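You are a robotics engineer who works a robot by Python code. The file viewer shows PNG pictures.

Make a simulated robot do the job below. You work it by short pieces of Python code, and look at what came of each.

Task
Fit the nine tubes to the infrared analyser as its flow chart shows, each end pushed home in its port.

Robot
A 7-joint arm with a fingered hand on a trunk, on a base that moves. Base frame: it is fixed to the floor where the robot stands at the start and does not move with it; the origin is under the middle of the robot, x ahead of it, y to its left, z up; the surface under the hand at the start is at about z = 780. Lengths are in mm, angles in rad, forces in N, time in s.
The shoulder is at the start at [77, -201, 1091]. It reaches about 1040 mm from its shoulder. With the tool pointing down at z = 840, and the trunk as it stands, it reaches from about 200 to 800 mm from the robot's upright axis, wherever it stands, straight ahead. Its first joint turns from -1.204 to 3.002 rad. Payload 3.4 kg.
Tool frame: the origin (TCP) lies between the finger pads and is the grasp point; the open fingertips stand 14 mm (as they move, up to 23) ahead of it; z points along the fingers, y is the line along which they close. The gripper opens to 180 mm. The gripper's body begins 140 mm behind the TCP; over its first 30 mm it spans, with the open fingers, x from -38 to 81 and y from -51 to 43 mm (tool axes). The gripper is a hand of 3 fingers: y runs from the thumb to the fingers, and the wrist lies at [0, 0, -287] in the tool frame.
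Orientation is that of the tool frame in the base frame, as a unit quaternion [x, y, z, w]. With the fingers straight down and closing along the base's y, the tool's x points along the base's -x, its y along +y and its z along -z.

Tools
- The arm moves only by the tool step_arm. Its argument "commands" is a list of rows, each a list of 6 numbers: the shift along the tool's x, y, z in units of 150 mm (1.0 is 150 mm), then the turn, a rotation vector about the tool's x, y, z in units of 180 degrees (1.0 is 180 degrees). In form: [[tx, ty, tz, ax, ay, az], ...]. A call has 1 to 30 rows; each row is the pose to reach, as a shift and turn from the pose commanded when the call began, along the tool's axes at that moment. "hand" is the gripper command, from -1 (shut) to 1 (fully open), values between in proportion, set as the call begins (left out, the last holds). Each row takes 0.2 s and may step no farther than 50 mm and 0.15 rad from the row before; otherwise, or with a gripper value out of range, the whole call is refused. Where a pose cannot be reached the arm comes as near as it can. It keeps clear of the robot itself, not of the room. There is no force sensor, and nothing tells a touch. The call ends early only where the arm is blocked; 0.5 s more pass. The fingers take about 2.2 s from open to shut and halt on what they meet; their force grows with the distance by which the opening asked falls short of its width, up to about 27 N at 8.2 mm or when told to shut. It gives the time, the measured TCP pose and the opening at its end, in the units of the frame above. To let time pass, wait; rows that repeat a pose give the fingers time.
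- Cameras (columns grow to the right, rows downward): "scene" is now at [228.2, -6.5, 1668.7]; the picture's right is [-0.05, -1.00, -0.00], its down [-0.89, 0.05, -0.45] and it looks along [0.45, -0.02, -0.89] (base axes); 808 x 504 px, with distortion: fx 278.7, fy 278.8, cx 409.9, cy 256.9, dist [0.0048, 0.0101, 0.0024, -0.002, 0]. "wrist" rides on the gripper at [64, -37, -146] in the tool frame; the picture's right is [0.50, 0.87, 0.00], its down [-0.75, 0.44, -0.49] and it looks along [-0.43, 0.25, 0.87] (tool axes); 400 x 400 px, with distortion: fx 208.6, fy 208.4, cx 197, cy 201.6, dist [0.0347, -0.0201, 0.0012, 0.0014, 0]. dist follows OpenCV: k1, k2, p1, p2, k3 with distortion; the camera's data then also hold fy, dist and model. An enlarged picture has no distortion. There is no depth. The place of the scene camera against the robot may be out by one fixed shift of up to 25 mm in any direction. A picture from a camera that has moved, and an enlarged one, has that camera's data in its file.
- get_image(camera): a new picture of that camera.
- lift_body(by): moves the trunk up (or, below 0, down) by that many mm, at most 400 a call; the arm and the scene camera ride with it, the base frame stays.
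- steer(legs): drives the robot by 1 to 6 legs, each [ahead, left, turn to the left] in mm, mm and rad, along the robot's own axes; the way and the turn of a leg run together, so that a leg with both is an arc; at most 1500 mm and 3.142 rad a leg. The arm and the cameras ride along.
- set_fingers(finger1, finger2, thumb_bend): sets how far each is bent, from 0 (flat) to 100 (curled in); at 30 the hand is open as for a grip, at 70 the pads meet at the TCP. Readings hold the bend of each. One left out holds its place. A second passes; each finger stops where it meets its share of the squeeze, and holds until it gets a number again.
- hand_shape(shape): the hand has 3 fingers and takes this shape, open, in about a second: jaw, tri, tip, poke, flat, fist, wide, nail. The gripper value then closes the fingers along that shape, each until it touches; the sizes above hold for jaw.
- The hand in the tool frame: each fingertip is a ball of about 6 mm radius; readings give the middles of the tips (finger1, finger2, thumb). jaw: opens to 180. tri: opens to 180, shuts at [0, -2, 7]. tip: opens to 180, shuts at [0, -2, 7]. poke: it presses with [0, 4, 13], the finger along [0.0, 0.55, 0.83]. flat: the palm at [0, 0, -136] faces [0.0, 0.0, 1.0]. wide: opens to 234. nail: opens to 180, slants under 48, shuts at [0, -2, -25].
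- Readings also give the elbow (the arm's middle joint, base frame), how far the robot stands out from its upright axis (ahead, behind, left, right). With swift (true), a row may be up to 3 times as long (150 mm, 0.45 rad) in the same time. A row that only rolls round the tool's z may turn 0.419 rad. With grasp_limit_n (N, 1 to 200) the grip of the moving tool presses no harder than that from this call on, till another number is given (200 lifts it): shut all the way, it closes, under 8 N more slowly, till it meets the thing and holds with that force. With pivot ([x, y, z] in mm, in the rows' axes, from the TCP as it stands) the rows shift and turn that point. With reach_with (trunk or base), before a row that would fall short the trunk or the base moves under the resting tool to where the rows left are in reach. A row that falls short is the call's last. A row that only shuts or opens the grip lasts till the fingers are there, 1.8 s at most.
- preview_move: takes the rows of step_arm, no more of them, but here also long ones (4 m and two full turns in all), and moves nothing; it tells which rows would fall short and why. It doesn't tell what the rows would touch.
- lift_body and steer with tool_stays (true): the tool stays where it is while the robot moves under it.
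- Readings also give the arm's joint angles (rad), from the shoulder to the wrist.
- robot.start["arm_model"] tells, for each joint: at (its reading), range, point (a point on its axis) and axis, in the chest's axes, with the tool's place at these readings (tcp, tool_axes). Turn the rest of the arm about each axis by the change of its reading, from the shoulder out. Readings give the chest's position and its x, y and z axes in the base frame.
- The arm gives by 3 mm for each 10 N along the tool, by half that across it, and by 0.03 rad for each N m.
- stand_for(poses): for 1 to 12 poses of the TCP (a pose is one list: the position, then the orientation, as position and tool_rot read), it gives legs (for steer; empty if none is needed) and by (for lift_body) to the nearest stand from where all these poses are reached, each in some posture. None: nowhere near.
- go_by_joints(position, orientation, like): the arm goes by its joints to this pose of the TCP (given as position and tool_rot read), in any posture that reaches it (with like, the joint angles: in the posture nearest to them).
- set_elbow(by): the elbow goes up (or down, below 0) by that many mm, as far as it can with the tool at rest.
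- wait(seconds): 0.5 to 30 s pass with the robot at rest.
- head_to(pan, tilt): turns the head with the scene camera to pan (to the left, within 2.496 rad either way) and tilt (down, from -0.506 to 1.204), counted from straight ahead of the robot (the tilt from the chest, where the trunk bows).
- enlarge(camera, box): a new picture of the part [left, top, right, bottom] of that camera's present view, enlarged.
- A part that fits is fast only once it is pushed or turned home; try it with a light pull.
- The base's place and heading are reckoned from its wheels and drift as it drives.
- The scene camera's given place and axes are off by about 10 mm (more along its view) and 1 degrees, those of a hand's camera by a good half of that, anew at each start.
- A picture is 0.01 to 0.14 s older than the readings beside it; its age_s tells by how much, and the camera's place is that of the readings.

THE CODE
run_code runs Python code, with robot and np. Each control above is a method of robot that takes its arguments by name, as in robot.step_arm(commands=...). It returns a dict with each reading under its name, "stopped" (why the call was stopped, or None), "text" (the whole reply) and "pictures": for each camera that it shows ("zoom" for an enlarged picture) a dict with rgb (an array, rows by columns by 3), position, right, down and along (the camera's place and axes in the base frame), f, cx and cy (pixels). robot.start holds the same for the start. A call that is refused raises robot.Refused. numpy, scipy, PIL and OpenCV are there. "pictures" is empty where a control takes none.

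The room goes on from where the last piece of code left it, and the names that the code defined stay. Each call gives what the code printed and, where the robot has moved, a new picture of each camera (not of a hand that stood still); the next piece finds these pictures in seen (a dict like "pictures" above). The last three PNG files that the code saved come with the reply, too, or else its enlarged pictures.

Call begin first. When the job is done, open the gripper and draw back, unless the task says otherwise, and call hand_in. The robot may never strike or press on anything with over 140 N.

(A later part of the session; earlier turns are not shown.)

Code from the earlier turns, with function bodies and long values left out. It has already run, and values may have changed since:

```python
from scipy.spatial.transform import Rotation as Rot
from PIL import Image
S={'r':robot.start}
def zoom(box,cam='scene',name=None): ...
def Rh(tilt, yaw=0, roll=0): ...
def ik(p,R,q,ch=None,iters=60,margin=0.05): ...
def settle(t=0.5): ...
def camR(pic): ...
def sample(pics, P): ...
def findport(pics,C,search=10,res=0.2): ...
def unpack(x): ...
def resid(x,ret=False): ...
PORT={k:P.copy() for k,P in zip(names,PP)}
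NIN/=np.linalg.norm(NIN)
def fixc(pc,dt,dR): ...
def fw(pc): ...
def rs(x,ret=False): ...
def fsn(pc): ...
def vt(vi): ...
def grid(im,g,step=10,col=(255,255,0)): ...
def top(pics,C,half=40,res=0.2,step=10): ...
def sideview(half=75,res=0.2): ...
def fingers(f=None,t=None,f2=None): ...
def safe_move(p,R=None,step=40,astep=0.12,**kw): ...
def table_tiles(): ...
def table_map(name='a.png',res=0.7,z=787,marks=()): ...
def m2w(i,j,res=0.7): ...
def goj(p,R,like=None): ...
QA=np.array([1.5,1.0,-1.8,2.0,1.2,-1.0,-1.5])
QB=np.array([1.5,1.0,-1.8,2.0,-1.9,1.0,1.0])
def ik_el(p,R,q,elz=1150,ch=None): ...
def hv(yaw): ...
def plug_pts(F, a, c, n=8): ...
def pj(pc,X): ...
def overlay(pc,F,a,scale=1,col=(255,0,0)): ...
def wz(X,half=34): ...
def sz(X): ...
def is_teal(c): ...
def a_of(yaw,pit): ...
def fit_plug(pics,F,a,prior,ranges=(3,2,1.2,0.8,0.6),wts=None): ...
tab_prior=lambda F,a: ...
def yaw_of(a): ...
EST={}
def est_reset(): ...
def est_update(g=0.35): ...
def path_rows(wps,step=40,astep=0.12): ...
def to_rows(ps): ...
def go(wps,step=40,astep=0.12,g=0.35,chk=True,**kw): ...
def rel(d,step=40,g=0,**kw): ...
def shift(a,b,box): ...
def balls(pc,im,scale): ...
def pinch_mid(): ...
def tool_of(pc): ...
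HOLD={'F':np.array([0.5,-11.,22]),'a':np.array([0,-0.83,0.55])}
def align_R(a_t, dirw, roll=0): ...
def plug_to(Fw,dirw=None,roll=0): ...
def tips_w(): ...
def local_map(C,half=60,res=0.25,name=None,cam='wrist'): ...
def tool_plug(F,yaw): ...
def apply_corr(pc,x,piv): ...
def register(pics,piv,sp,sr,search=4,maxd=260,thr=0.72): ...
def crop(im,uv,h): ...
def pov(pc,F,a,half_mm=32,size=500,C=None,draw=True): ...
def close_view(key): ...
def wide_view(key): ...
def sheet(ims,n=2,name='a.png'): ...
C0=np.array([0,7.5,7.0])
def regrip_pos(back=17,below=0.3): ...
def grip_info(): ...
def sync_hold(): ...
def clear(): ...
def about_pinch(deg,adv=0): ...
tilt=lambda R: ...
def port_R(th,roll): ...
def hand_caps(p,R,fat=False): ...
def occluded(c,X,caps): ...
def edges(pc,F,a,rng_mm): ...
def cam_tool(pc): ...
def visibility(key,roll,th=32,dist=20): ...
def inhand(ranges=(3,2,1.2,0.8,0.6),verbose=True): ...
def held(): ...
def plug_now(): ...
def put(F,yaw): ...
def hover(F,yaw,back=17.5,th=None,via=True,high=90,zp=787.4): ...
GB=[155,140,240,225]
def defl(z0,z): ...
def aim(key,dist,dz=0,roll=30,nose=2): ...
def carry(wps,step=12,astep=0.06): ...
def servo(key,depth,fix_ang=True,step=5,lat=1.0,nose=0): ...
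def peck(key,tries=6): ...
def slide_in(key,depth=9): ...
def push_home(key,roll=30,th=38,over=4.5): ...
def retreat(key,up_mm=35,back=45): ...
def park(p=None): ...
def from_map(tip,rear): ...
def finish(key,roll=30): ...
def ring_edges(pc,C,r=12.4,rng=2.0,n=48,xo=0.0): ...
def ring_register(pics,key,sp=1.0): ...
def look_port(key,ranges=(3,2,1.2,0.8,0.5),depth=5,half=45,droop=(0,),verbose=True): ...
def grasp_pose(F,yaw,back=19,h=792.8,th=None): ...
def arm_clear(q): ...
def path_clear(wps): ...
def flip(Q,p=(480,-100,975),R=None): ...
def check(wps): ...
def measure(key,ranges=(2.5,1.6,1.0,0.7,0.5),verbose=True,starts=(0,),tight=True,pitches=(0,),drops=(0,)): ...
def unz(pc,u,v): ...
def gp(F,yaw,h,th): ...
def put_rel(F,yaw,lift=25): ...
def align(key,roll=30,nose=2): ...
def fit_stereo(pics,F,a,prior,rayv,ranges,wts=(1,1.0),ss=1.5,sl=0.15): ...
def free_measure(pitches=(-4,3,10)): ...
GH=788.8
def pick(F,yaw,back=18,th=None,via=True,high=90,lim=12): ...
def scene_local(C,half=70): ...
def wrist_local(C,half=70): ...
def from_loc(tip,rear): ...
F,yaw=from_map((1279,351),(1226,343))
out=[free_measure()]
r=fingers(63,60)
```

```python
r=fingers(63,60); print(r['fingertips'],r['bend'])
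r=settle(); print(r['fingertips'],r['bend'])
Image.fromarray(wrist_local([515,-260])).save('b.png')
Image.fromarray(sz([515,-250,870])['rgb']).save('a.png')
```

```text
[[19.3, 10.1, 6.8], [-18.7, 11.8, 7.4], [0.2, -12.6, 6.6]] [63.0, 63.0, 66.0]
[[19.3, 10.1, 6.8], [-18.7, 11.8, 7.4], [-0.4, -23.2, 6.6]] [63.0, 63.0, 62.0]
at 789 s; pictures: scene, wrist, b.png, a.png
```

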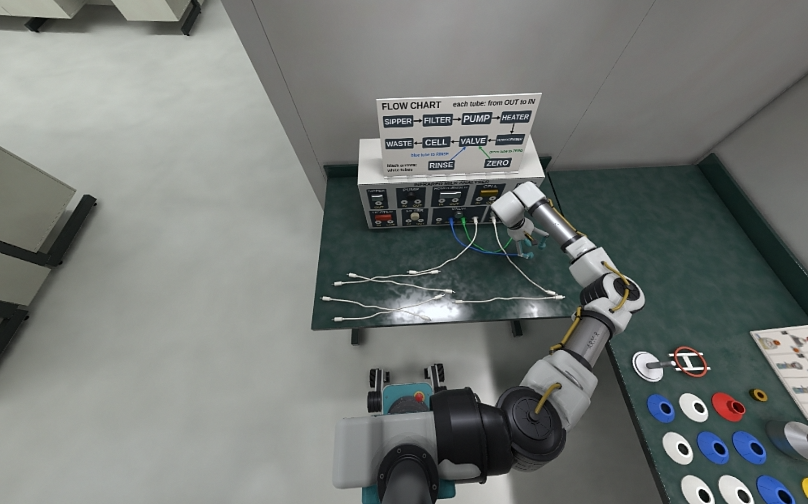

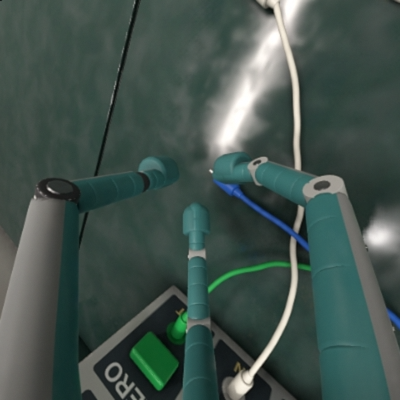

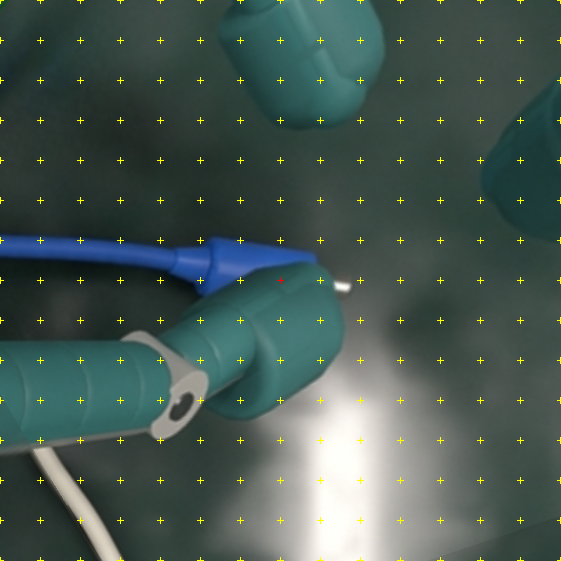

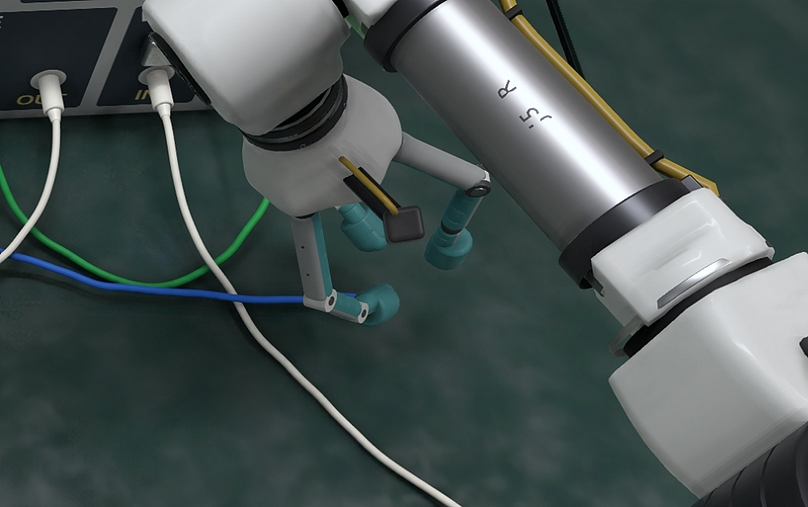

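```python
_hc0=hand_caps
def hand_caps(p,R,fat=False):
    t=np.array(S['r']['fingertips'])
    if t[2][1]>0: return _hc0(p,R,fat)
    caps=[]
    for k,u in enumerate(([0.866,0.5],[-0.866,0.5],[0,-1.])):
        dr=np.hypot(*t[k][:2])-15; P=lambda r,z:np.array([u[0]*r,u[1]*r,z])
        caps+=[(P(33,-140),P(58+0.5*dr,-68),9.5),(P(58+0.5*dr,-68),P(42+0.9*dr,-17),9.5),(P(42+0.9*dr,-17),P(32+dr,-7),8)]
        if fat: caps+=[(P(30+dr,1),P(22+dr,10),12)]
    if fat: caps+=[(np.array([0,0,-165.]),np.array([0,0,-290.]),50)]
    return [(p+R@a,p+R@b,r) for a,b,r in caps]
F,yaw=from_loc((350,287),(206,266)); print(F,yaw)
ims=pick(F,yaw,back=19,lim=10,th=38,via=False)
out=[free_measure()]
for tb in (66,67.5):
    r=fingers(t=tb); print(tb,r['bend'],r['fingertips']); out.append(free_measure(pitches=(-16,-8,0)))
sheet(out,1)
```

```text
[ 514.79 -266.92  787.4 ] -98.29714496983688
plug [ 516.51 -266.3   786.18] yaw -98.4 pitch -2.3 [(61, 63)] moved [ 1.72  0.63 -1.22]
at table: shift [-0.3  -0.19  0.15] [(57, 62)] z meas/cmd 800.2/798.9 finger defl [0.06 0.1 ] [0.04 0.03]
inhand F [-0.1  -7.64 22.4 ] a [-0.03 -0.76  0.65] tilt 40.3 back 19.3 off [ 0.72 -0.84 -0.95] [(50, 52)] [[12.1, 5.9, 9.5], [-9.6, 6.5, 8.5]]
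free: in-hand tilt 42 yaw -2 back 19.3 off [ 0.7  -0.76 -0.82] [(47, 53), (54, 60)] [-0.   -1.19  0.19] [[12.1, 5.9, 9.5], [-9.6, 6.5, 8.5]]
66 [67.0, 67.0, 65.0] [[12.1, 5.9, 9.5], [-9.6, 6.5, 8.5], [0.4, -15.4, 6.5]]
free: in-hand tilt 46 yaw -4 back 19.0 off [ 0.17 -0.06 -0.04] [(36, 37), (45, 47)] [-0.02 -1.18  0.23] [[12.1, 5.9, 9.5], [-9.6, 6.5, 8.5]]
67.5 [67.0, 67.0, 67.0] [[12.1, 5.9, 9.5], [-9.6, 6.5, 8.5], [0.1, -13.3, 7.1]]
free: in-hand tilt 45 yaw -4 back 19.1 off [ 0.31 -0.27 -0.24] [(31, 31), (37, 39)] [-0.04 -1.18  0.5 ] [[12.1, 5.9, 9.5], [-9.6, 6.5, 8.5]]
at 800 s; pictures: scene, wrist, a.png
```

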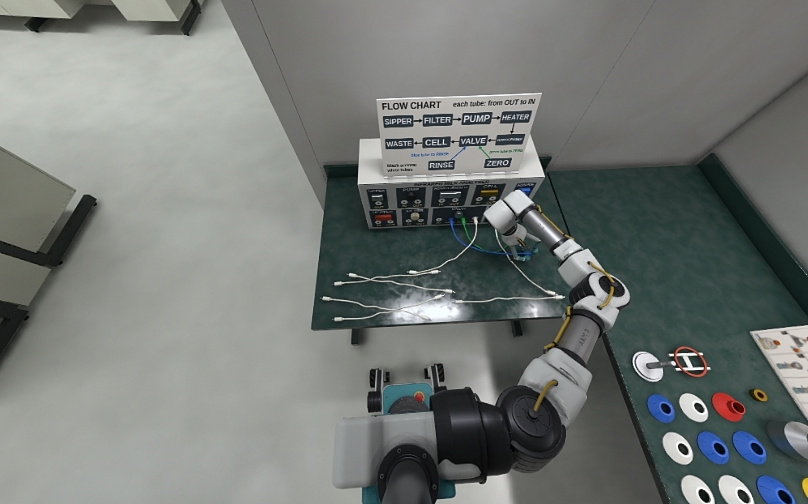

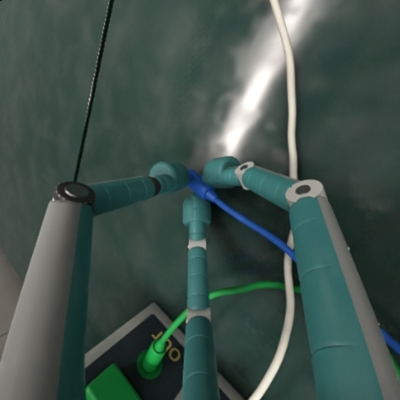

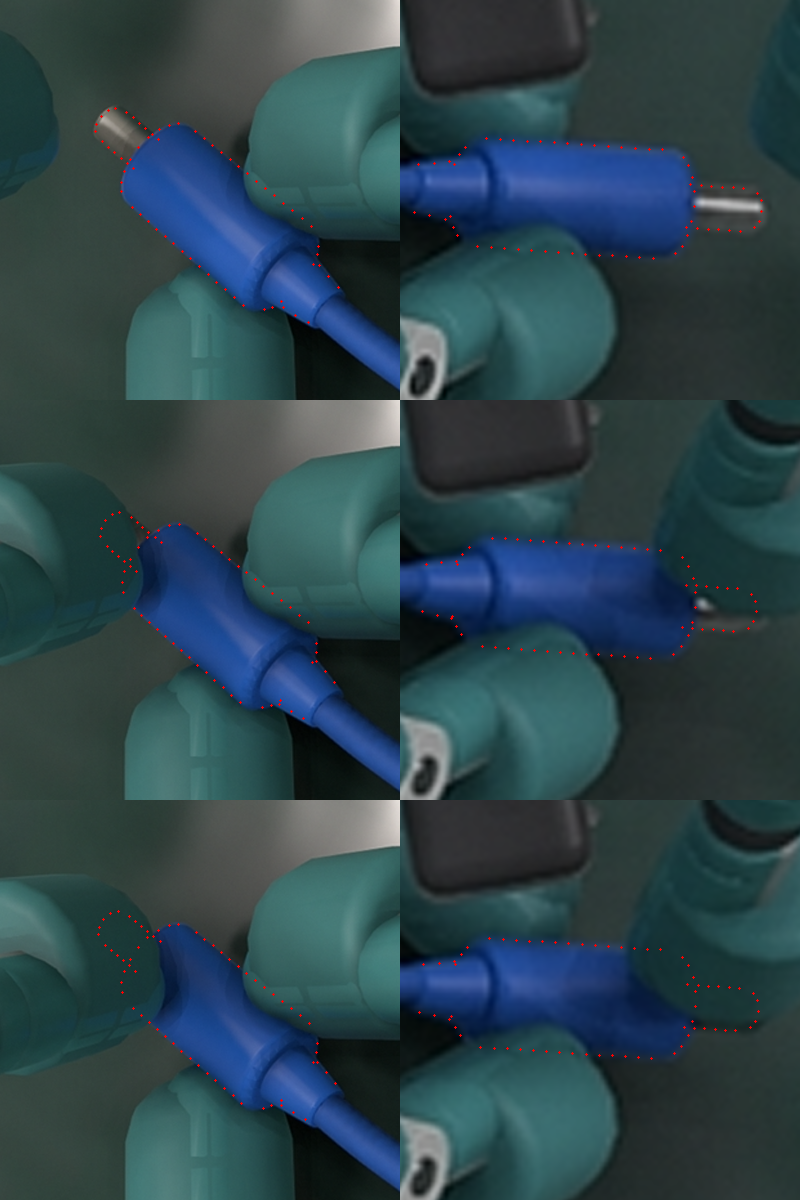

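```python
p,R=about_pinch(14); go([(p+[0,0,8],R)],step=4,astep=0.06,g=0); settle(); print('tilt',tilt(EST['R']))
out=[]
for tb in (69.5,71,73):
    r=fingers(t=tb); print(tb,r['bend'],r['fingertips']); out.append(free_measure(pitches=(-20,-12,-5,2)))
    if not held(): break
sheet(out,1)
```

```text
tilt -5.781659211588389
69.5 [67.0, 67.0, 69.0] [[12.1, 5.9, 9.5], [-9.5, 7.0, 8.4], [-0.4, -8.9, 7.3]]
free: in-hand tilt 45 yaw -4 back 19.1 off [ 0.44 -0.51 -0.46] [(27, 27), (35, 38)] [ 0.68 -0.1   0.72] [[12.1, 5.9, 9.5], [-9.5, 7.0, 8.4]]
71 [66.0, 66.0, 71.0] [[12.5, 8.5, 9.0], [-10.4, 9.0, 8.7], [-0.1, -1.7, 5.3]]
free: in-hand tilt 45 yaw -4 back 18.9 off [ 0.02 -1.27 -1.12] [(22, 22), (34, 39)] [ 0.5  -0.35  0.8 ] [[12.5, 8.5, 9.0], [-10.4, 9.0, 8.7]]
73 [68.0, 68.0, 75.0] [[8.0, 7.1, 9.2], [-6.9, 7.4, 8.3], [-0.2, 5.4, 2.6]]
free: in-hand tilt 45 yaw -4 back 56.2 off [-0.08 -0.87 -1.06] [(1, 1), (23, 33)] [-0.14 -0.12 -0.28] [[8.0, 7.1, 9.2], [-6.9, 7.4, 8.3]]
at 805 s; pictures: scene, wrist, a.png
```

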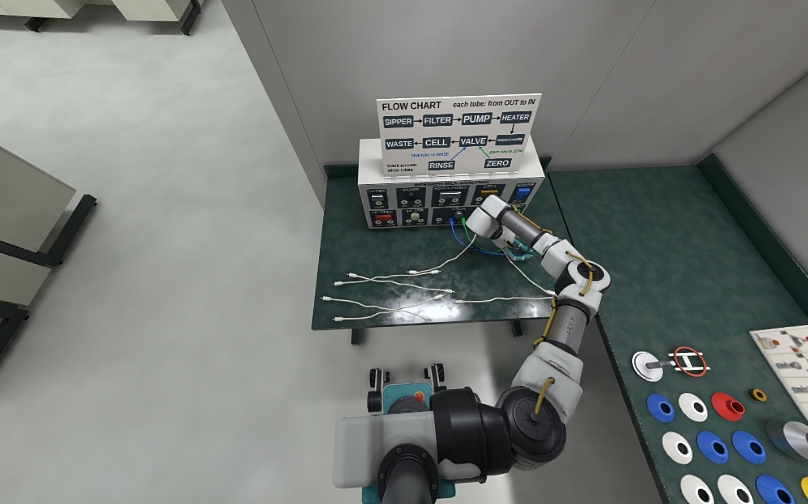

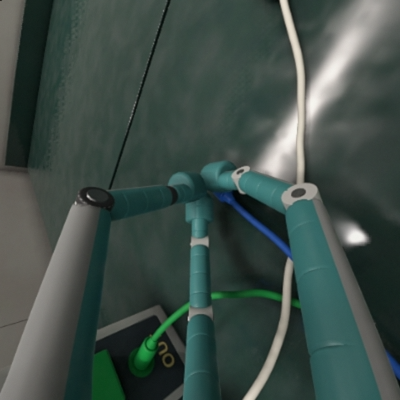

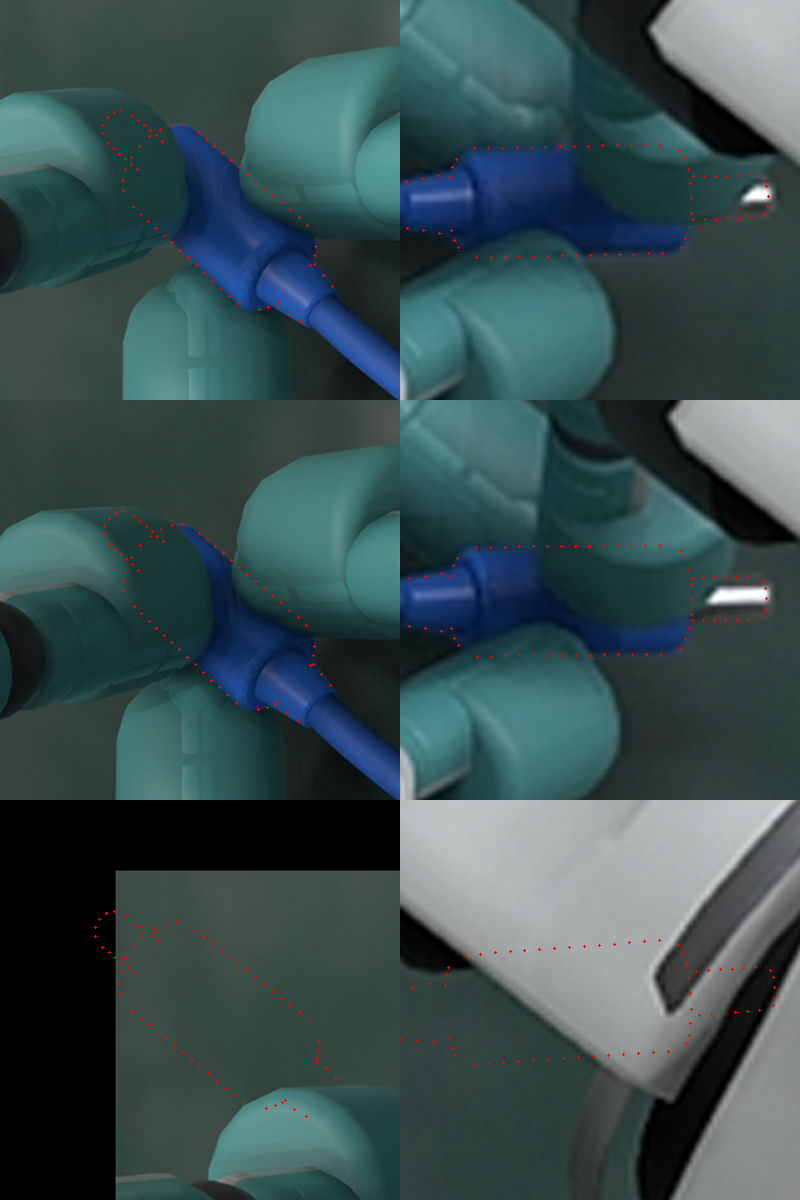

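```python
rel([0,0,50],step=15,g=0.4); fingers(60); fingers(t=100); settle(1.0); fingers(t=100); print(S['r']['bend'],S['r']['fingertips'])
go([(np.array([490,-240,950.]),Rh(38,-60))],g=0.5)
park(); im=table_map('a.png')
am=robot.start['arm_model']
print({k:(v if k!='joints' else '') for k,v in am.items()} if isinstance(am,dict) else am)
```

```text
[60.0, 60.0, 100.0] [[24.3, 12.9, 7.3], [-23.6, 14.4, 7.8], [0.0, 53.4, -38.4]]
{'at': [2.17503, -0.01204, -1.13778, 1.45351, 1.96786, -2.00975, 0.0754], 'range': [[-1.15192, 2.96706], [-0.40143, 2.56563], [-2.56563, 2.56563], [0.03491, 2.51327], [-2.86234, 2.86234], [-2.00713, 2.00713], [-3.00197, 3.00197]], 'point': [[15.3, -124.6, 0.1], [15.3, -199.5, 0.2], [110.0, -198.1, 66.2], [323.0, -165.6, 230.9], [333.0, -65.9, 293.5], [361.4, 157.3, 403.6], [372.3, 157.2, 349.7]], 'axis': [[-0.0003, -1.0, 0.0013], [0.5715, -0.0012, -0.8206], [0.8205, 0.0125, 0.5715], [-0.5148, -0.4185, 0.7482], [-0.1508, 0.9033, 0.4015], [0.9774, 0.0753, 0.1977], [0.1984, -0.0017, -0.9801]], 'slides': [False, False, False, False, False, False, False], 'tcp': [418.4, 156.8, 122.1], 'tool_axes': [[-0.9801, 0.0001, -0.1984], [0.0004, 1.0, -0.0016], [0.1984, -0.0017, -0.9801]]}
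at 816 s; pictures: scene, wrist, a.png
```

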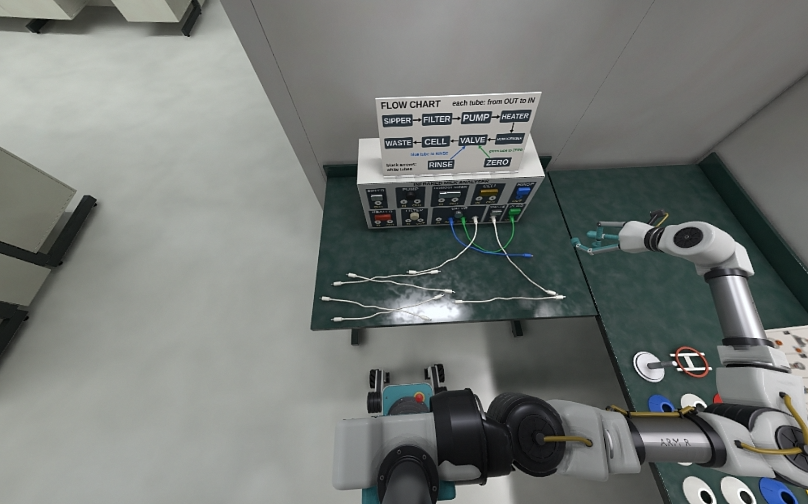

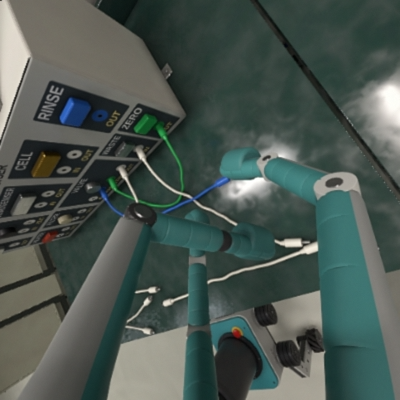

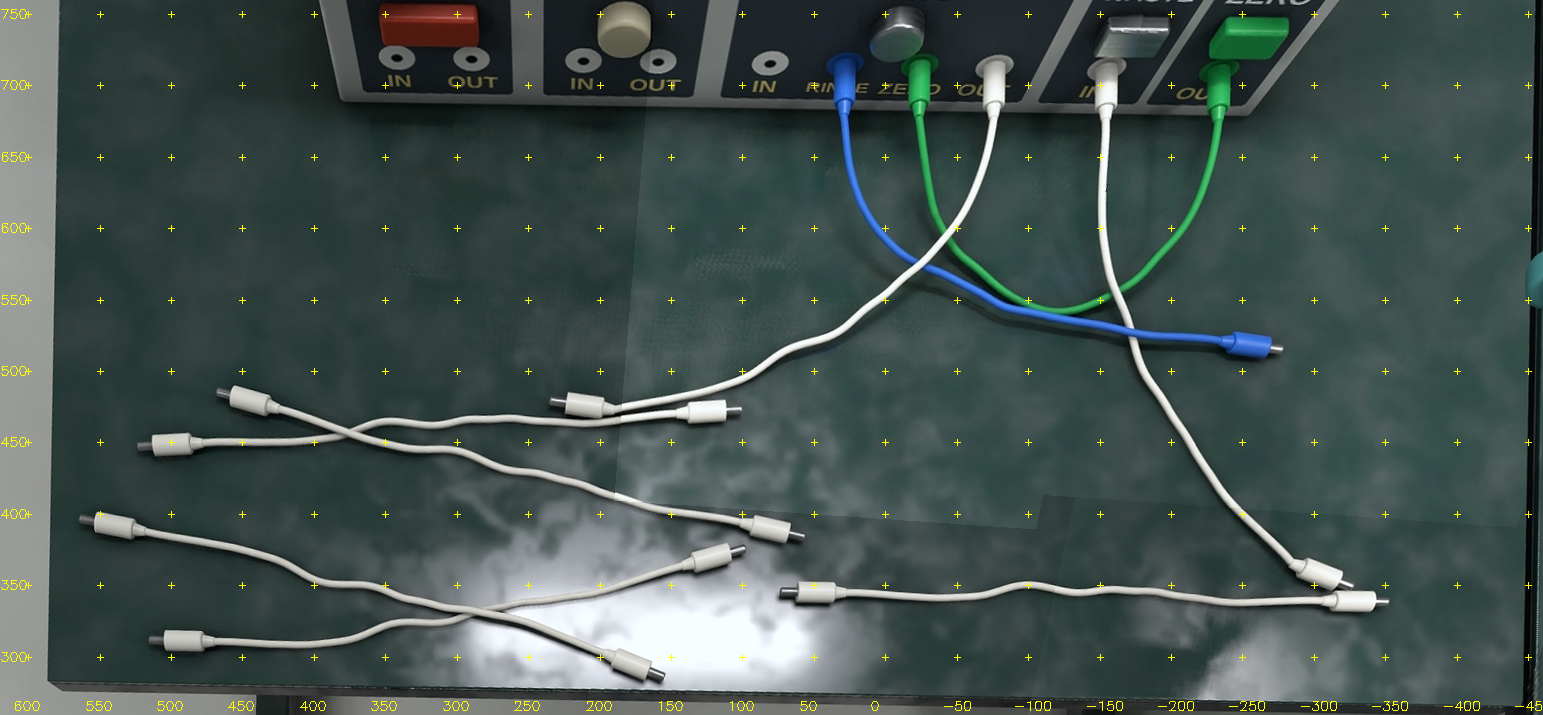

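```python
def sweep(C,Q,th=36,y0=0,elz=1180,dy=0):
    out={}
    for sg in (-1,1):
        R=Rh(th,y0); q,ok=ik_el(np.array([C[0],C[1],787.])-R@C0,R,Q,elz)
        if not ok: return None
        y=y0
        while abs(y-y0)<260:
            R=Rh(th,y+sg*5); q2,ok=ik(np.array([C[0],C[1],787.])-R@C0,R,q,margin=0.03)
            if not ok: break
            q=q2; y+=sg*5
        out[sg]=(y,np.round(q,2).tolist(),arm_clear(q))
    return out
for C in ([400,-150],[370,-300],[500,-350],[478,210]):
    for nm,Q in (('A',QA),('B',QB)):
        for th in (36,22):
            print(C,nm,th,sweep(C,Q,th))
for k,roll in (('rinse',0),('rinse',10),('cell_in',30),('cell_out',30),('cell_out',15)):
    for nm,Q in (('A',QA),('B',QB)):
        R=port_R(30,roll); q,ok=ik_el(PORT[k]-NIN*25-R@C0,R,Q,1200); print(k,roll,nm,ok,q,arm_clear(q))
```

```text
[400, -150] A 36 {-1: (-260, [1.52, 1.32, -1.86, 1.56, 2.22, -1.22, 1.4], (175, 99)), 1: (115, [-1.12, 2.45, -0.27, 1.33, 0.25, 1.15, -2.92], (137, 99))}
[400, -150] A 22 {-1: (-260, [1.37, 1.38, -1.64, 1.82, 1.83, -1.19, 1.73], (183, 117)), 1: (170, [-1.12, 2.32, 0.29, 1.35, -0.81, 1.15, -2.97], (115, 117))}
[400, -150] B 36 {-1: (-155, [1.79, 0.69, -2.54, 1.18, -1.15, 1.5, 2.97], (38, 99)), 1: (170, [1.56, 0.87, -2.15, 0.97, -1.11, 1.67, -2.97], (52, 99))}
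[400, -150] B 22 {-1: (-150, [0.84, 0.96, -0.82, 1.46, -2.07, 1.98, 2.93], (98, 117)), 1: (185, [1.07, 1.05, -1.18, 1.34, -1.75, 1.8, -2.97], (91, 117))}
[370, -300] A 36 {-1: (-260, [1.62, 1.27, -2.08, 1.08, 2.39, -1.44, 0.98], (212, 99)), 1: (85, [-1.1, 2.2, -0.44, 1.18, 0.46, 1.21, -2.82], (239, 99))}
[370, -300] A 22 {-1: (-260, [1.91, 1.4, -2.28, 1.48, 2.06, -1.24, 1.28], (217, 117)), 1: (140, [-1.1, 2.11, 0.12, 1.08, -0.58, 1.22, -2.97], (179, 117))}
[370, -300] B 36 {-1: (-195, [1.55, 0.93, -2.33, 0.64, -1.0, 1.7, 2.97], (96, 99)), 1: (135, [1.37, 1.03, -2.02, 0.52, -0.93, 1.77, -2.97], (172, 99))}
[370, -300] B 22 {-1: (-175, [1.74, 1.17, -2.25, 1.14, -1.35, 1.47, 2.96], (143, 117)), 1: (155, [1.58, 1.22, -2.05, 1.03, -1.24, 1.51, -2.97], (160, 117))}
[500, -350] A 36 {-1: (-145, [1.35, 0.6, -1.75, 0.54, 1.35, -1.71, -0.64], (-20, 99)), 1: (5, [1.45, 1.56, -1.95, 1.73, 1.31, -0.42, -2.91], (232, 99))}
[500, -350] A 22 {-1: (-170, [1.25, 0.71, -1.2, 0.55, 1.17, -1.76, -0.36], (0, 117)), 1: (0, [1.03, 1.44, -1.35, 1.64, 1.36, -0.84, -2.88], (194, 117))}
[500, -350] B 36 {-1: (-140, [1.22, 0.61, -0.69, 0.36, -2.83, 1.78, 2.05], (-15, 99)), 1: (65, [1.03, 0.96, -0.84, 0.14, -1.3, 1.59, -2.11], (190, 99))}
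[500, -350] B 22 {-1: (-160, [1.36, 0.73, -1.4, 0.25, -1.91, 1.64, 2.32], (25, 117)), 1: (85, [1.24, 0.95, -1.49, 0.24, -1.1, 1.55, -2.27], (132, 117))}
[478, 210] A 36 {-1: (-260, [1.11, 0.8, -1.34, 1.82, 1.67, -1.09, 2.25], (97, 99)), 1: (75, [1.88, 0.69, -2.53, 2.06, 1.22, -0.16, -2.97], (124, 99))}
[478, 210] A 22 {-1: (-260, [1.09, 0.7, -1.29, 1.89, 1.4, -1.31, 2.49], (105, 117)), 1: (75, [1.96, 0.52, -2.51, 2.04, 1.42, -0.39, -2.97], (114, 117))}
[478, 210] B 36 {-1: (-125, [1.34, 0.01, -1.59, 0.76, -1.87, 1.98, 2.94], (-24, 99)), 1: (200, [1.37, 0.05, -1.7, 0.55, -1.48, 1.9, -2.97], (-55, 99))}
[478, 210] B 22 {-1: (-120, [1.21, 0.22, -1.29, 1.17, -2.08, 1.96, 2.97], (16, 117)), 1: (215, [1.51, 0.22, -1.89, 1.05, -1.41, 1.61, -2.94], (-14, 117))}
rinse 0 A True [ 1.48  1.17 -1.46  1.67  1.23 -1.11 -2.56] (55, 276)
rinse 0 B True [ 1.47  1.14 -1.35  1.28 -1.74  1.12  0.16] (55, 276)
rinse 10 A True [ 1.46  1.19 -1.41  1.59  1.44 -1.05 -2.67] (53, 273)
rinse 10 B True [ 1.47  1.16 -1.41  1.19 -1.49  1.05  0.04] (53, 273)
cell_in 30 A True [ 1.49  1.15 -1.49  1.71  1.64 -0.83 -2.48] (30, 253)
cell_in 30 B True [ 1.53  1.12 -1.64  1.33 -1.13  0.81  0.16] (30, 253)
cell_out 30 A True [ 1.49  1.19 -1.47  1.62  1.75 -0.86 -2.64] (31, 253)
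cell_out 30 B True [ 1.53  1.16 -1.65  1.24 -1.03  0.86  0.01] (31, 253)
cell_out 15 A True [ 1.48  1.14 -1.47  1.74  1.39 -1.   -2.43] (41, 271)
cell_out 15 B True [ 1.51  1.11 -1.49  1.34 -1.49  0.99  0.27] (41, 271)
at 816 s; pictures: none, as the robot has not moved
```

```python
def pick(F,yaw,back=18,th=None,via=True,high=90,lim=11,dz=0,strict=True):
    F2,a2=hover(F,yaw,back,th,via,high); ims=[S['hov']]
    fingers(65.5); yw=yaw_of(a2); S['dz']=dz
    pg,Rg=grasp_pose(F2,yw,back,GH+dz,th)
    go([(pg+[0,0,3.5],Rg,7)],g=0,chk=False,grasp_limit_n=lim); settle(); est_update(0.3)
    z0=fw(zoom(GB,'wrist')); zt=cam_tool(z0); Ft,at=EST['R'].T@(F2-EST['p']),EST['R'].T@a2; up=EST['R'].T@[0,0,1.]
    Ft2,at2,qq=fit_plug([zt],Ft,at,lambda F,a:np.r_[(F-Ft)@up/0.15,(a-at)@up/0.02],ranges=(2.5,1.5,0.8,0.6)); d=Ft2-Ft; d=d-up*(d@up)
    if qq[0][0]<40: d*=0
    ims.append(pov(zt,Ft2,at2,36,400,Ft2-at2*12)); pt=pg+EST['R']@d*0.7
    for k in range(4):
        go([(pt+[0,0,0.5*k],Rg,1.2)],g=0,chk=False); settle()
        z=fw(zoom(GB,'wrist')); s1,s2=defl(z0,z); df=max(np.abs(s1).max(),np.abs(s2).max())
        print('at table: shift',d,qq,'z meas/cmd %.1f/%.1f'%(S['r']['position'][2],EST['p'][2]),'finger defl',s1,s2)
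        if df<3: break
        rel([0,0,4]); fingers(63); fingers(65.5); z0=fw(zoom(GB,'wrist'))
    else: sheet(ims,3); raise RuntimeError('fingers keep touching something')
    Ft=EST['R'].T@(F2+EST['R']@d*0.7-EST['p'])
    fingers(69)
    HOLD['F'],HOLD['a'],HOLD['off']=Ft+np.array([0,-0.8,1.2]),at2,np.array([0,-0.9,-1.3])+up*dz
    rel([0,0,16 if dz==0 else 8],step=6); settle(); ims.append(inhand((4,3,2,1.2,0.8,0.6))); S['pk']=ims
    t=np.array(S['r']['fingertips'])
    if not held() or HOLD['q']<(30 if strict else 15): sheet(ims,3); raise RuntimeError('not held')
    if strict and (abs(t[0][1]-t[1][1])>4 or abs(t[0][0]+t[1][0])>6 or abs(HOLD['a'][0])>0.13): sheet(ims,3); raise RuntimeError('skewed grip')
    return ims
def shift_plug(pts,lift=10,step=12):
    # pts: list of (x,y,yaw) for the plug face; keeps the hand's tilt, lays the plug down at the last one
    Fw,aw=plug_now(); y0=yaw_of(aw); R0=EST['R']; wps=[]
    for q in pts:
        R=Rot.from_euler('z',q[2]-y0,degrees=True).as_matrix()@R0
        p=np.array([q[0],q[1],0])-R@HOLD['F']; p[2]=GH+S['dz']+0.7-(R@C0)[2]
        wps.append((p+[0,0,q[3] if len(q)>3 else lift],R))
    go(wps+[(p+[0,0,4],R,6),(p,R,3)],step=step,astep=0.07); settle(); print('held',held()); fingers(63); rel([0,0,40],step=10,g=0.4)
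F,yaw=from_map((218,392),(268,405)); print(F,yaw)
go([(np.array([470,100,1000.]),Rh(30,30))],g=0.5)
ims=pick(F,yaw,back=14,th=27,lim=10,dz=2.5,strict=False)
sheet(ims,3)
```

```text
[482.94 457.16 787.4 ] 75.42578380196122
plug [485.27 456.25 785.91] yaw 71.8 pitch 1.5 [(52, 52)] moved [ 2.34 -0.91 -1.49]
at table: shift [-1.74  0.08 -0.04] [(58, 61)] z meas/cmd 800.2/800.9 finger defl [0.04 0.05] [0.08 0.05]
inhand F [-0.78 -4.33 16.21] a [-0.04 -0.9   0.44] tilt 25.8 back 13.1 off [-0.36 -1.07 -2.25] [(53, 53)] [[10.1, 6.0, 7.7], [-11.2, 6.8, 8.8]]
at 832 s; pictures: scene, wrist, a.png
```

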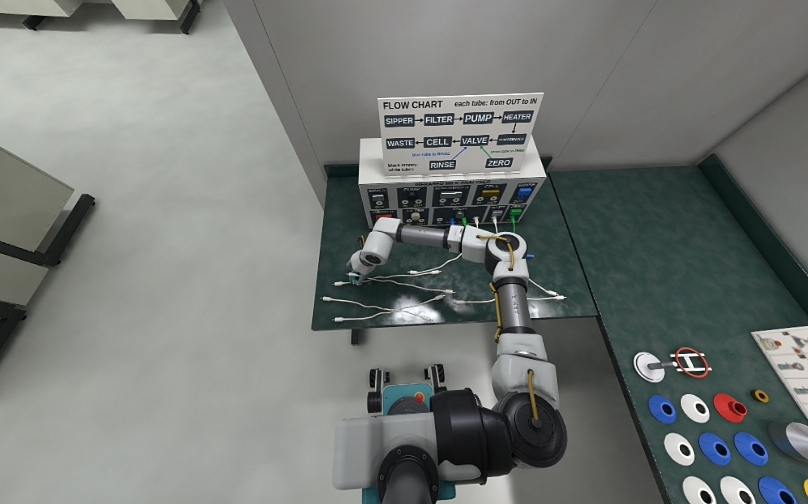

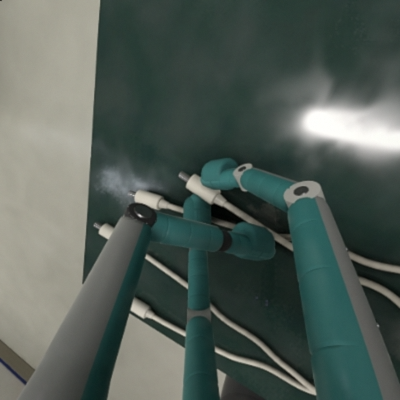

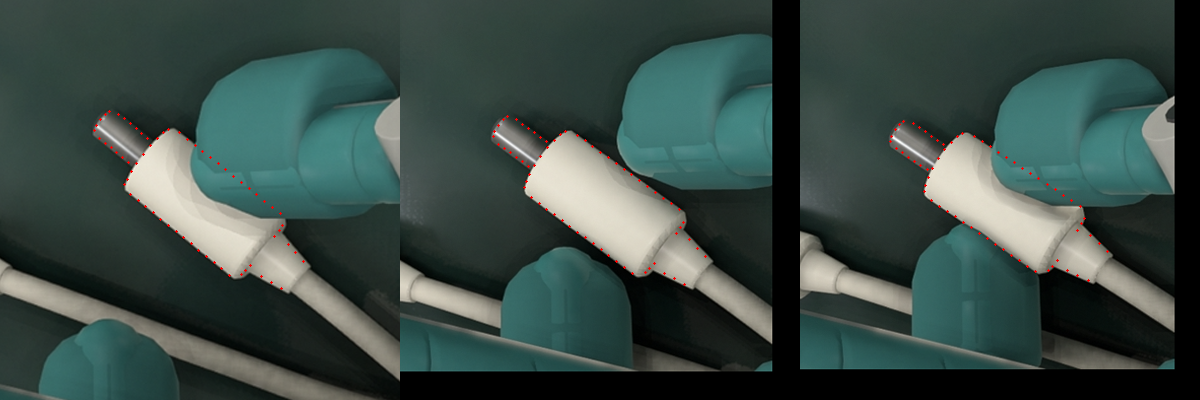

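```python
shift_plug([(510,527,70)],lift=8)
go([(np.array([450,450,950.]),None),(np.array([470,100,1000.]),Rh(30,30))],g=0.5); park(); im=table_map('a.png')
```

```text
held True
at 844 s; pictures: scene, wrist, a.png
```

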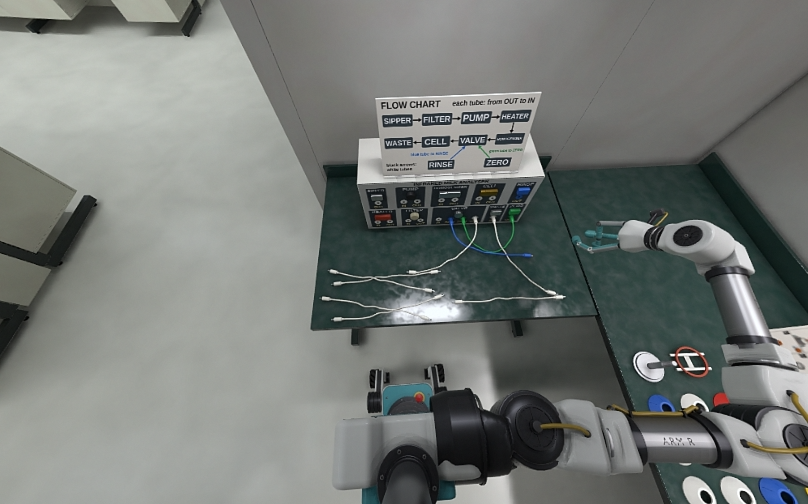

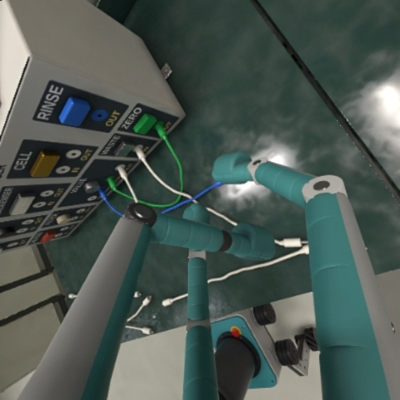

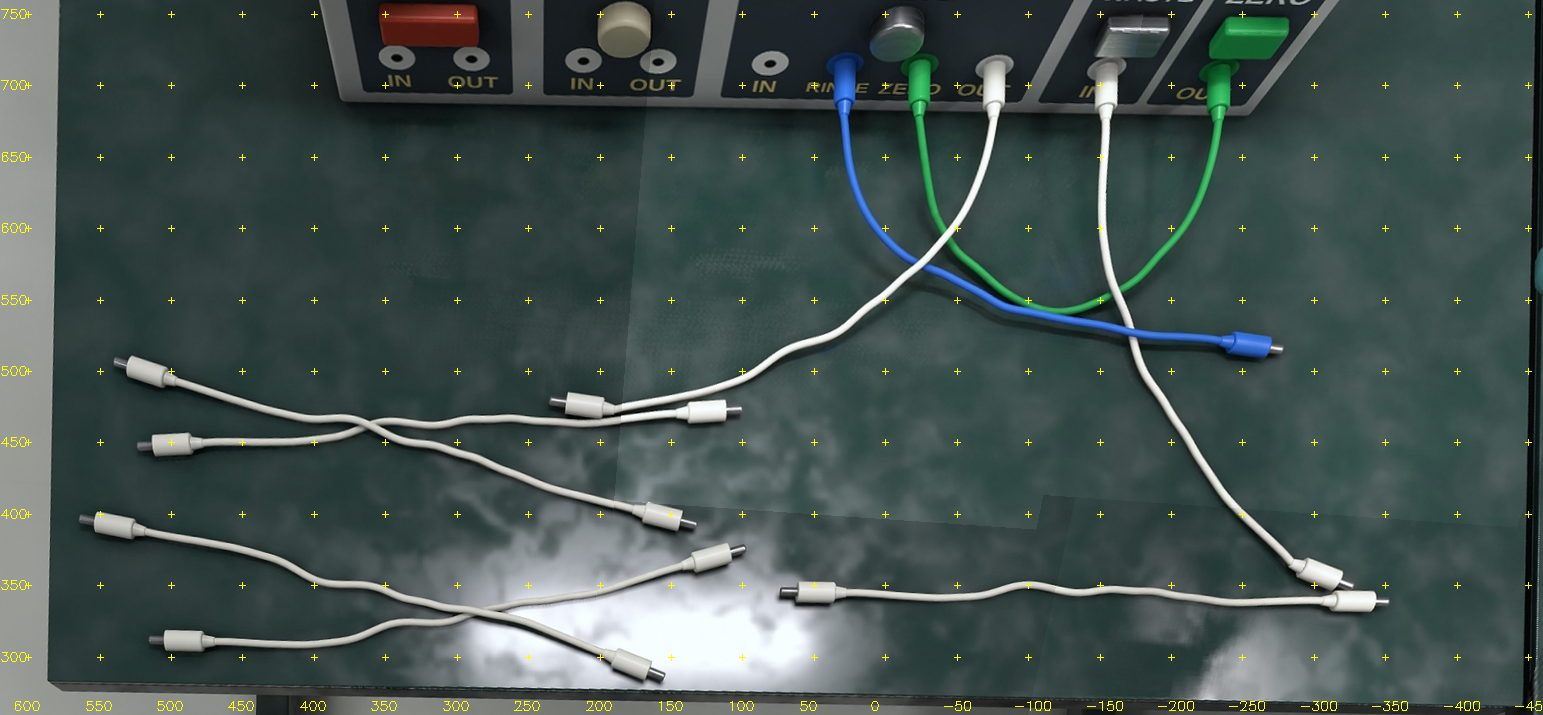

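```python
key='filter_in'
F,yaw=from_map((696,525),(645,512)); print(F,yaw)
go([(np.array([440,100,950.]),Rh(36,-50))],g=0.5)
ims=pick(F,yaw,back=18,th=37,lim=12,high=60)
carry([plug_to([420,150,850],hv(-100)),plug_to([520,170,860],hv(-65)),plug_to([600,200,850],hv(-20),15),aim(key,45,5)])
ims2=align(key)
sheet([np.hstack(ims[1:3])]+ims2,1)
```

```text
[395.2  143.38 787.4 ] -104.3002774491856
plug [395.21 141.45 785.08] yaw -105.4 pitch 2.1 [(56, 59)] moved [ 0.01 -1.93 -2.32]
at table: shift [ 0.43  1.55 -1.17] [(50, 57)] z meas/cmd 799.0/798.9 finger defl [-1.3   0.59] [ 0.1  -0.02]
inhand F [ 2.62 -6.17 18.1 ] a [ 0.04 -0.83  0.56] tilt 34.0 back 14.6 off [-0.39 -0.99 -1.44] [(47, 49)] [[12.5, 5.5, 8.8], [-9.2, 4.4, 8.2]]
tip [-21.32  -1.97   1.96] ang [-5.9   6.27] [(51, 53), (41, 47)] tilt 36/27 back 15.4 s -1.0 off [ 0.01 -1.73 -3.31] | 3 ports  | 9 ports 
tip [-8.24 -0.7   0.24] ang [-3.53  4.86] [(47, 48), (32, 39)] tilt 31/25 back 15.1 s -0.2 off [-0.22 -1.43 -3.02] | ring 52  | 6 ports
at 873 s; pictures: scene, wrist, a.png
```

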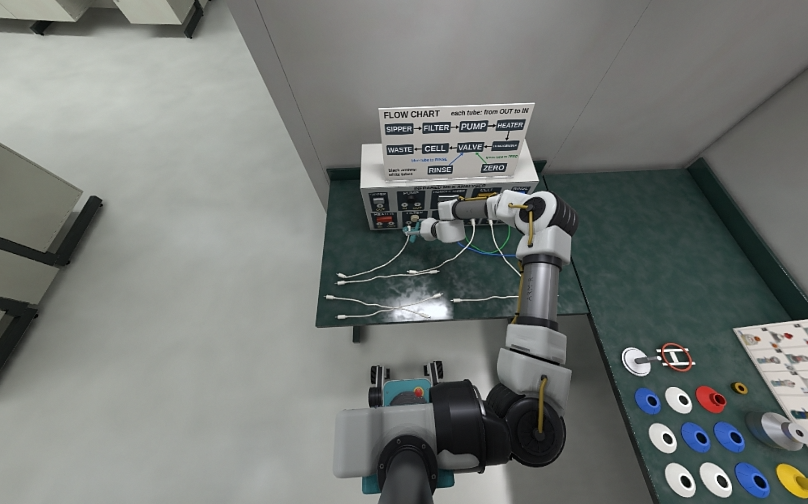

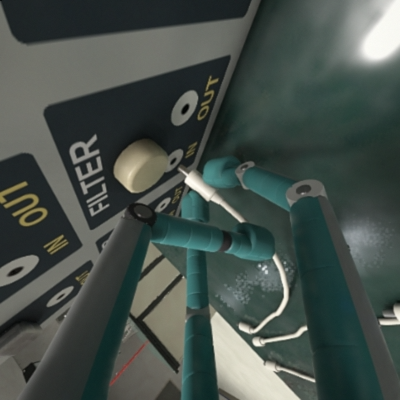

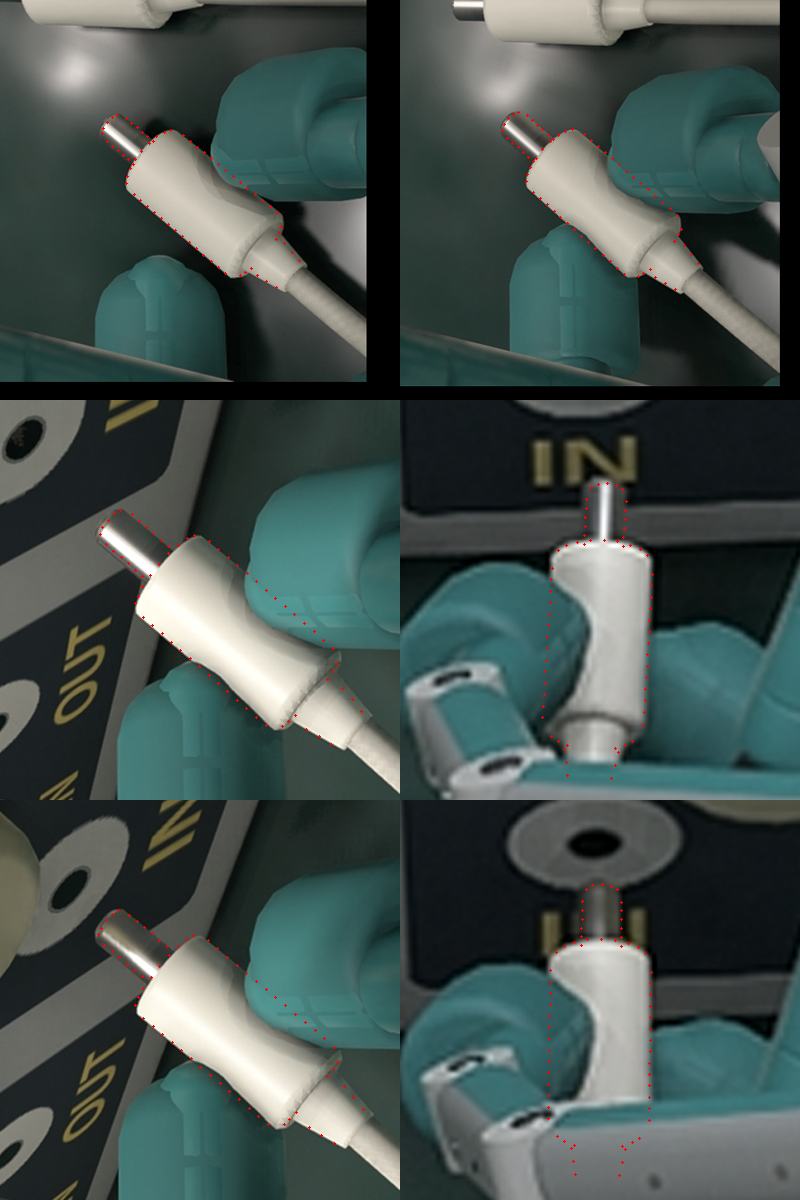

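```python
finish(key)
```

```text
tip [-2.85 -0.1   0.4 ] ang [-3.64  5.84] [(45, 47), (33, 38)] tilt 31/24 back 14.6 s 0.8 off [-0.62 -1.22 -2.62] | ring 43  | 6 ports 
tip [0.34 0.17 0.41] ang [-3.01  5.32] [(39, 41), (25, 30)] tilt 31/25 back 14.6 s 0.1 off [-0.53 -1.31 -2.74] | ring 42  | 5 ports 
ENTERED
gap 2.93 F off [ 0.07 -0.71] ang [-3.86  5.93] [(36, 38), (21, 22)] | ring 28 [ 0.79 -0.16 -0.33] | 5 ports rms 0.01 
   back 14.6 off [-0.9  -0.76 -1.54] [[11.9, 7.0, 8.8], [-9.4, 5.0, 8.2]]
gap 3.15 F off [ 0.26 -0.67] ang [-3.1   5.11] [(50, 50), (32, 32)] | ring 29 [ 1.89  0.48 -1.49] | 5 ports rms 0.01 
gap 3.23 F off [ 0.32 -0.61] ang [-2.81  4.96] [(49, 49), (50, 51)] | ring 45 [-0.55 -1.19  1.17] | 7 ports rms 0.03 
regrip corr [ 0.51  1.14 -0.19]
gap 0.03 F off [ 0.16 -0.11] ang [-1.91  2.49] [(38, 38), (37, 40)] | ring 44 [0.7  0.41 0.11] | 7 ports rms 0.03 
   back 19.5 off [-0.47  1.12  1.63] [[9.3, 4.3, 9.0], [-10.7, 5.3, 10.2]]
gap 0.09 F off [-0.04  0.05] ang [-0.3   0.24] [(30, 30), (29, 33)] | ring 42 [ 0.44 -0.1  -0.56] | 7 ports rms 0.03 
   back 18.1 off [0.49 1.07 1.41] [[10.8, 5.8, 9.1], [-10.1, 5.9, 9.6]]
   arm give [-2.51 -0.72  0.83]
gap 0.09 F off [0.   0.03] ang [-0.02  0.  ] [(37, 37), (40, 40)] | ring 44 [-0.32 -0.4   0.36] | 7 ports rms 0.03 
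LATCHED
at 891 s; pictures: scene, wrist, a.png
```

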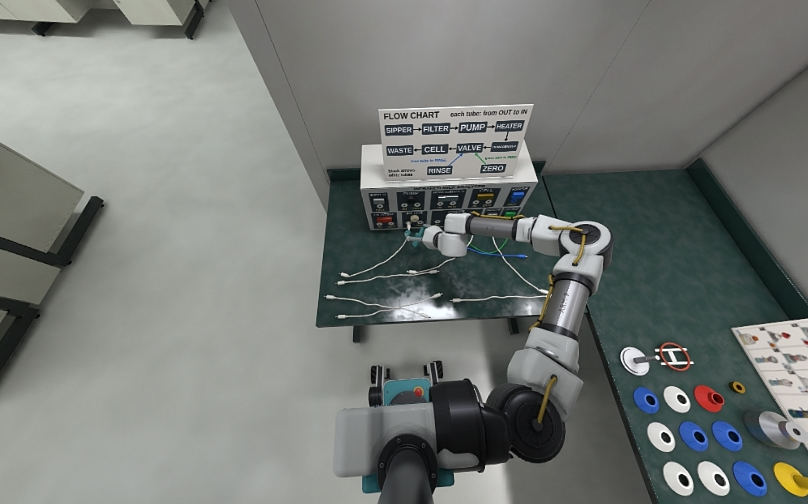

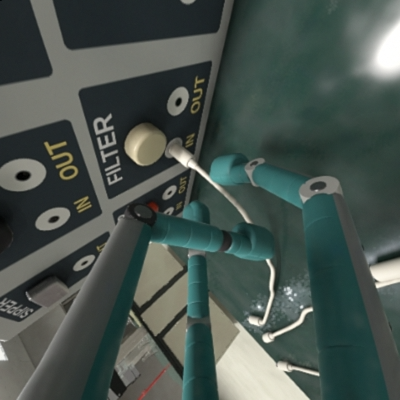

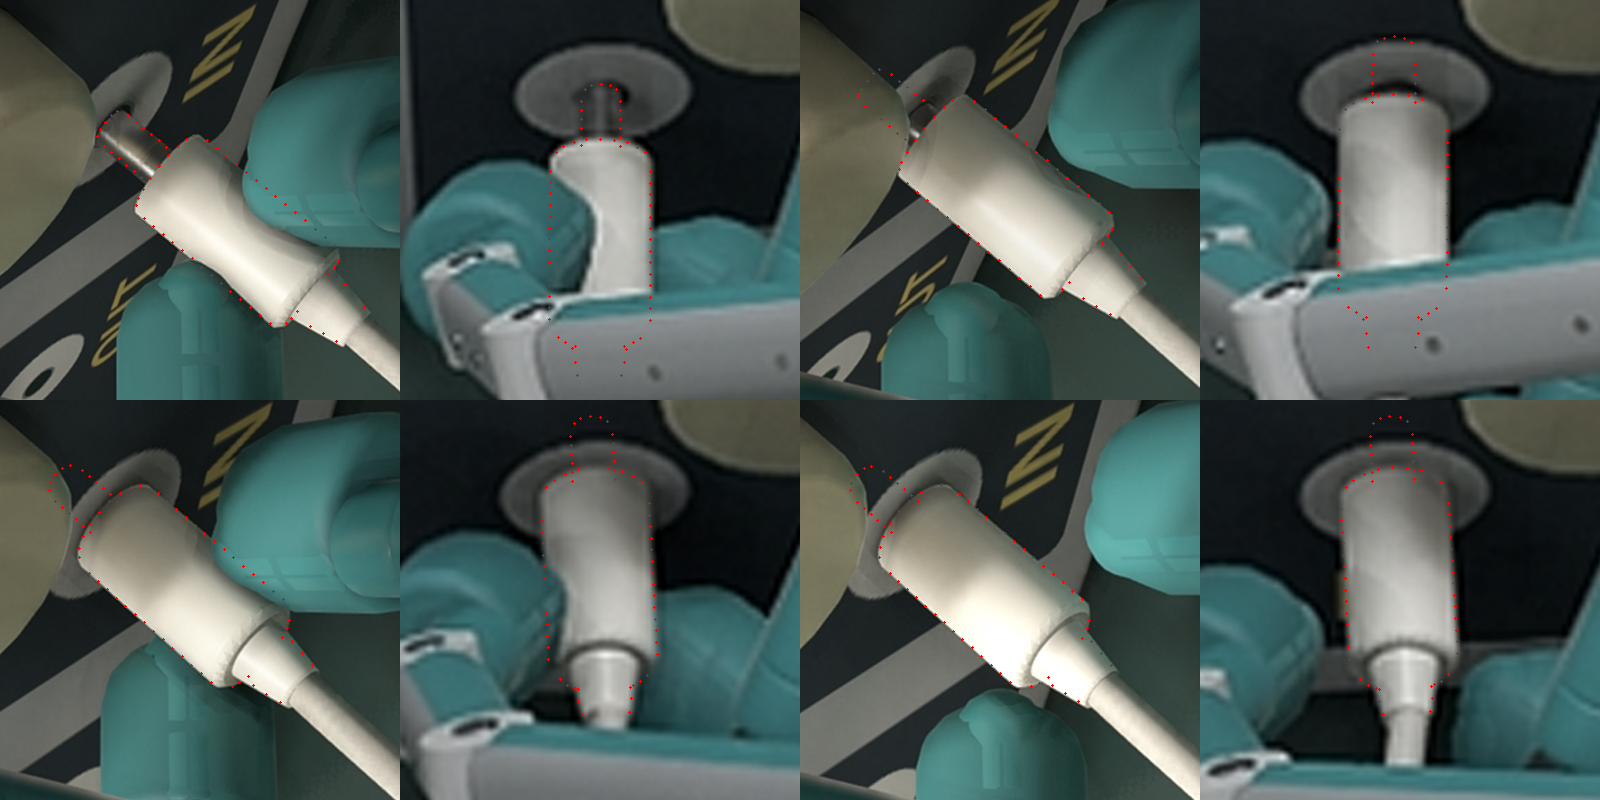

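```python
def remap():
    go([(np.array([min(EST['p'][0],520),EST['p'][1],max(EST['p'][2],930)]),None)],g=0.5)
    if EST['p'][1]>100: go([(np.array([470,60,1000.]),Rh(35,0))],g=0.5)
    park(); return table_map('a.png')
im=remap(); Image.fromarray(scene_local([475,150,787])).save('b.png')
```

```text
at 897 s; pictures: scene, wrist, a.png, b.png
```

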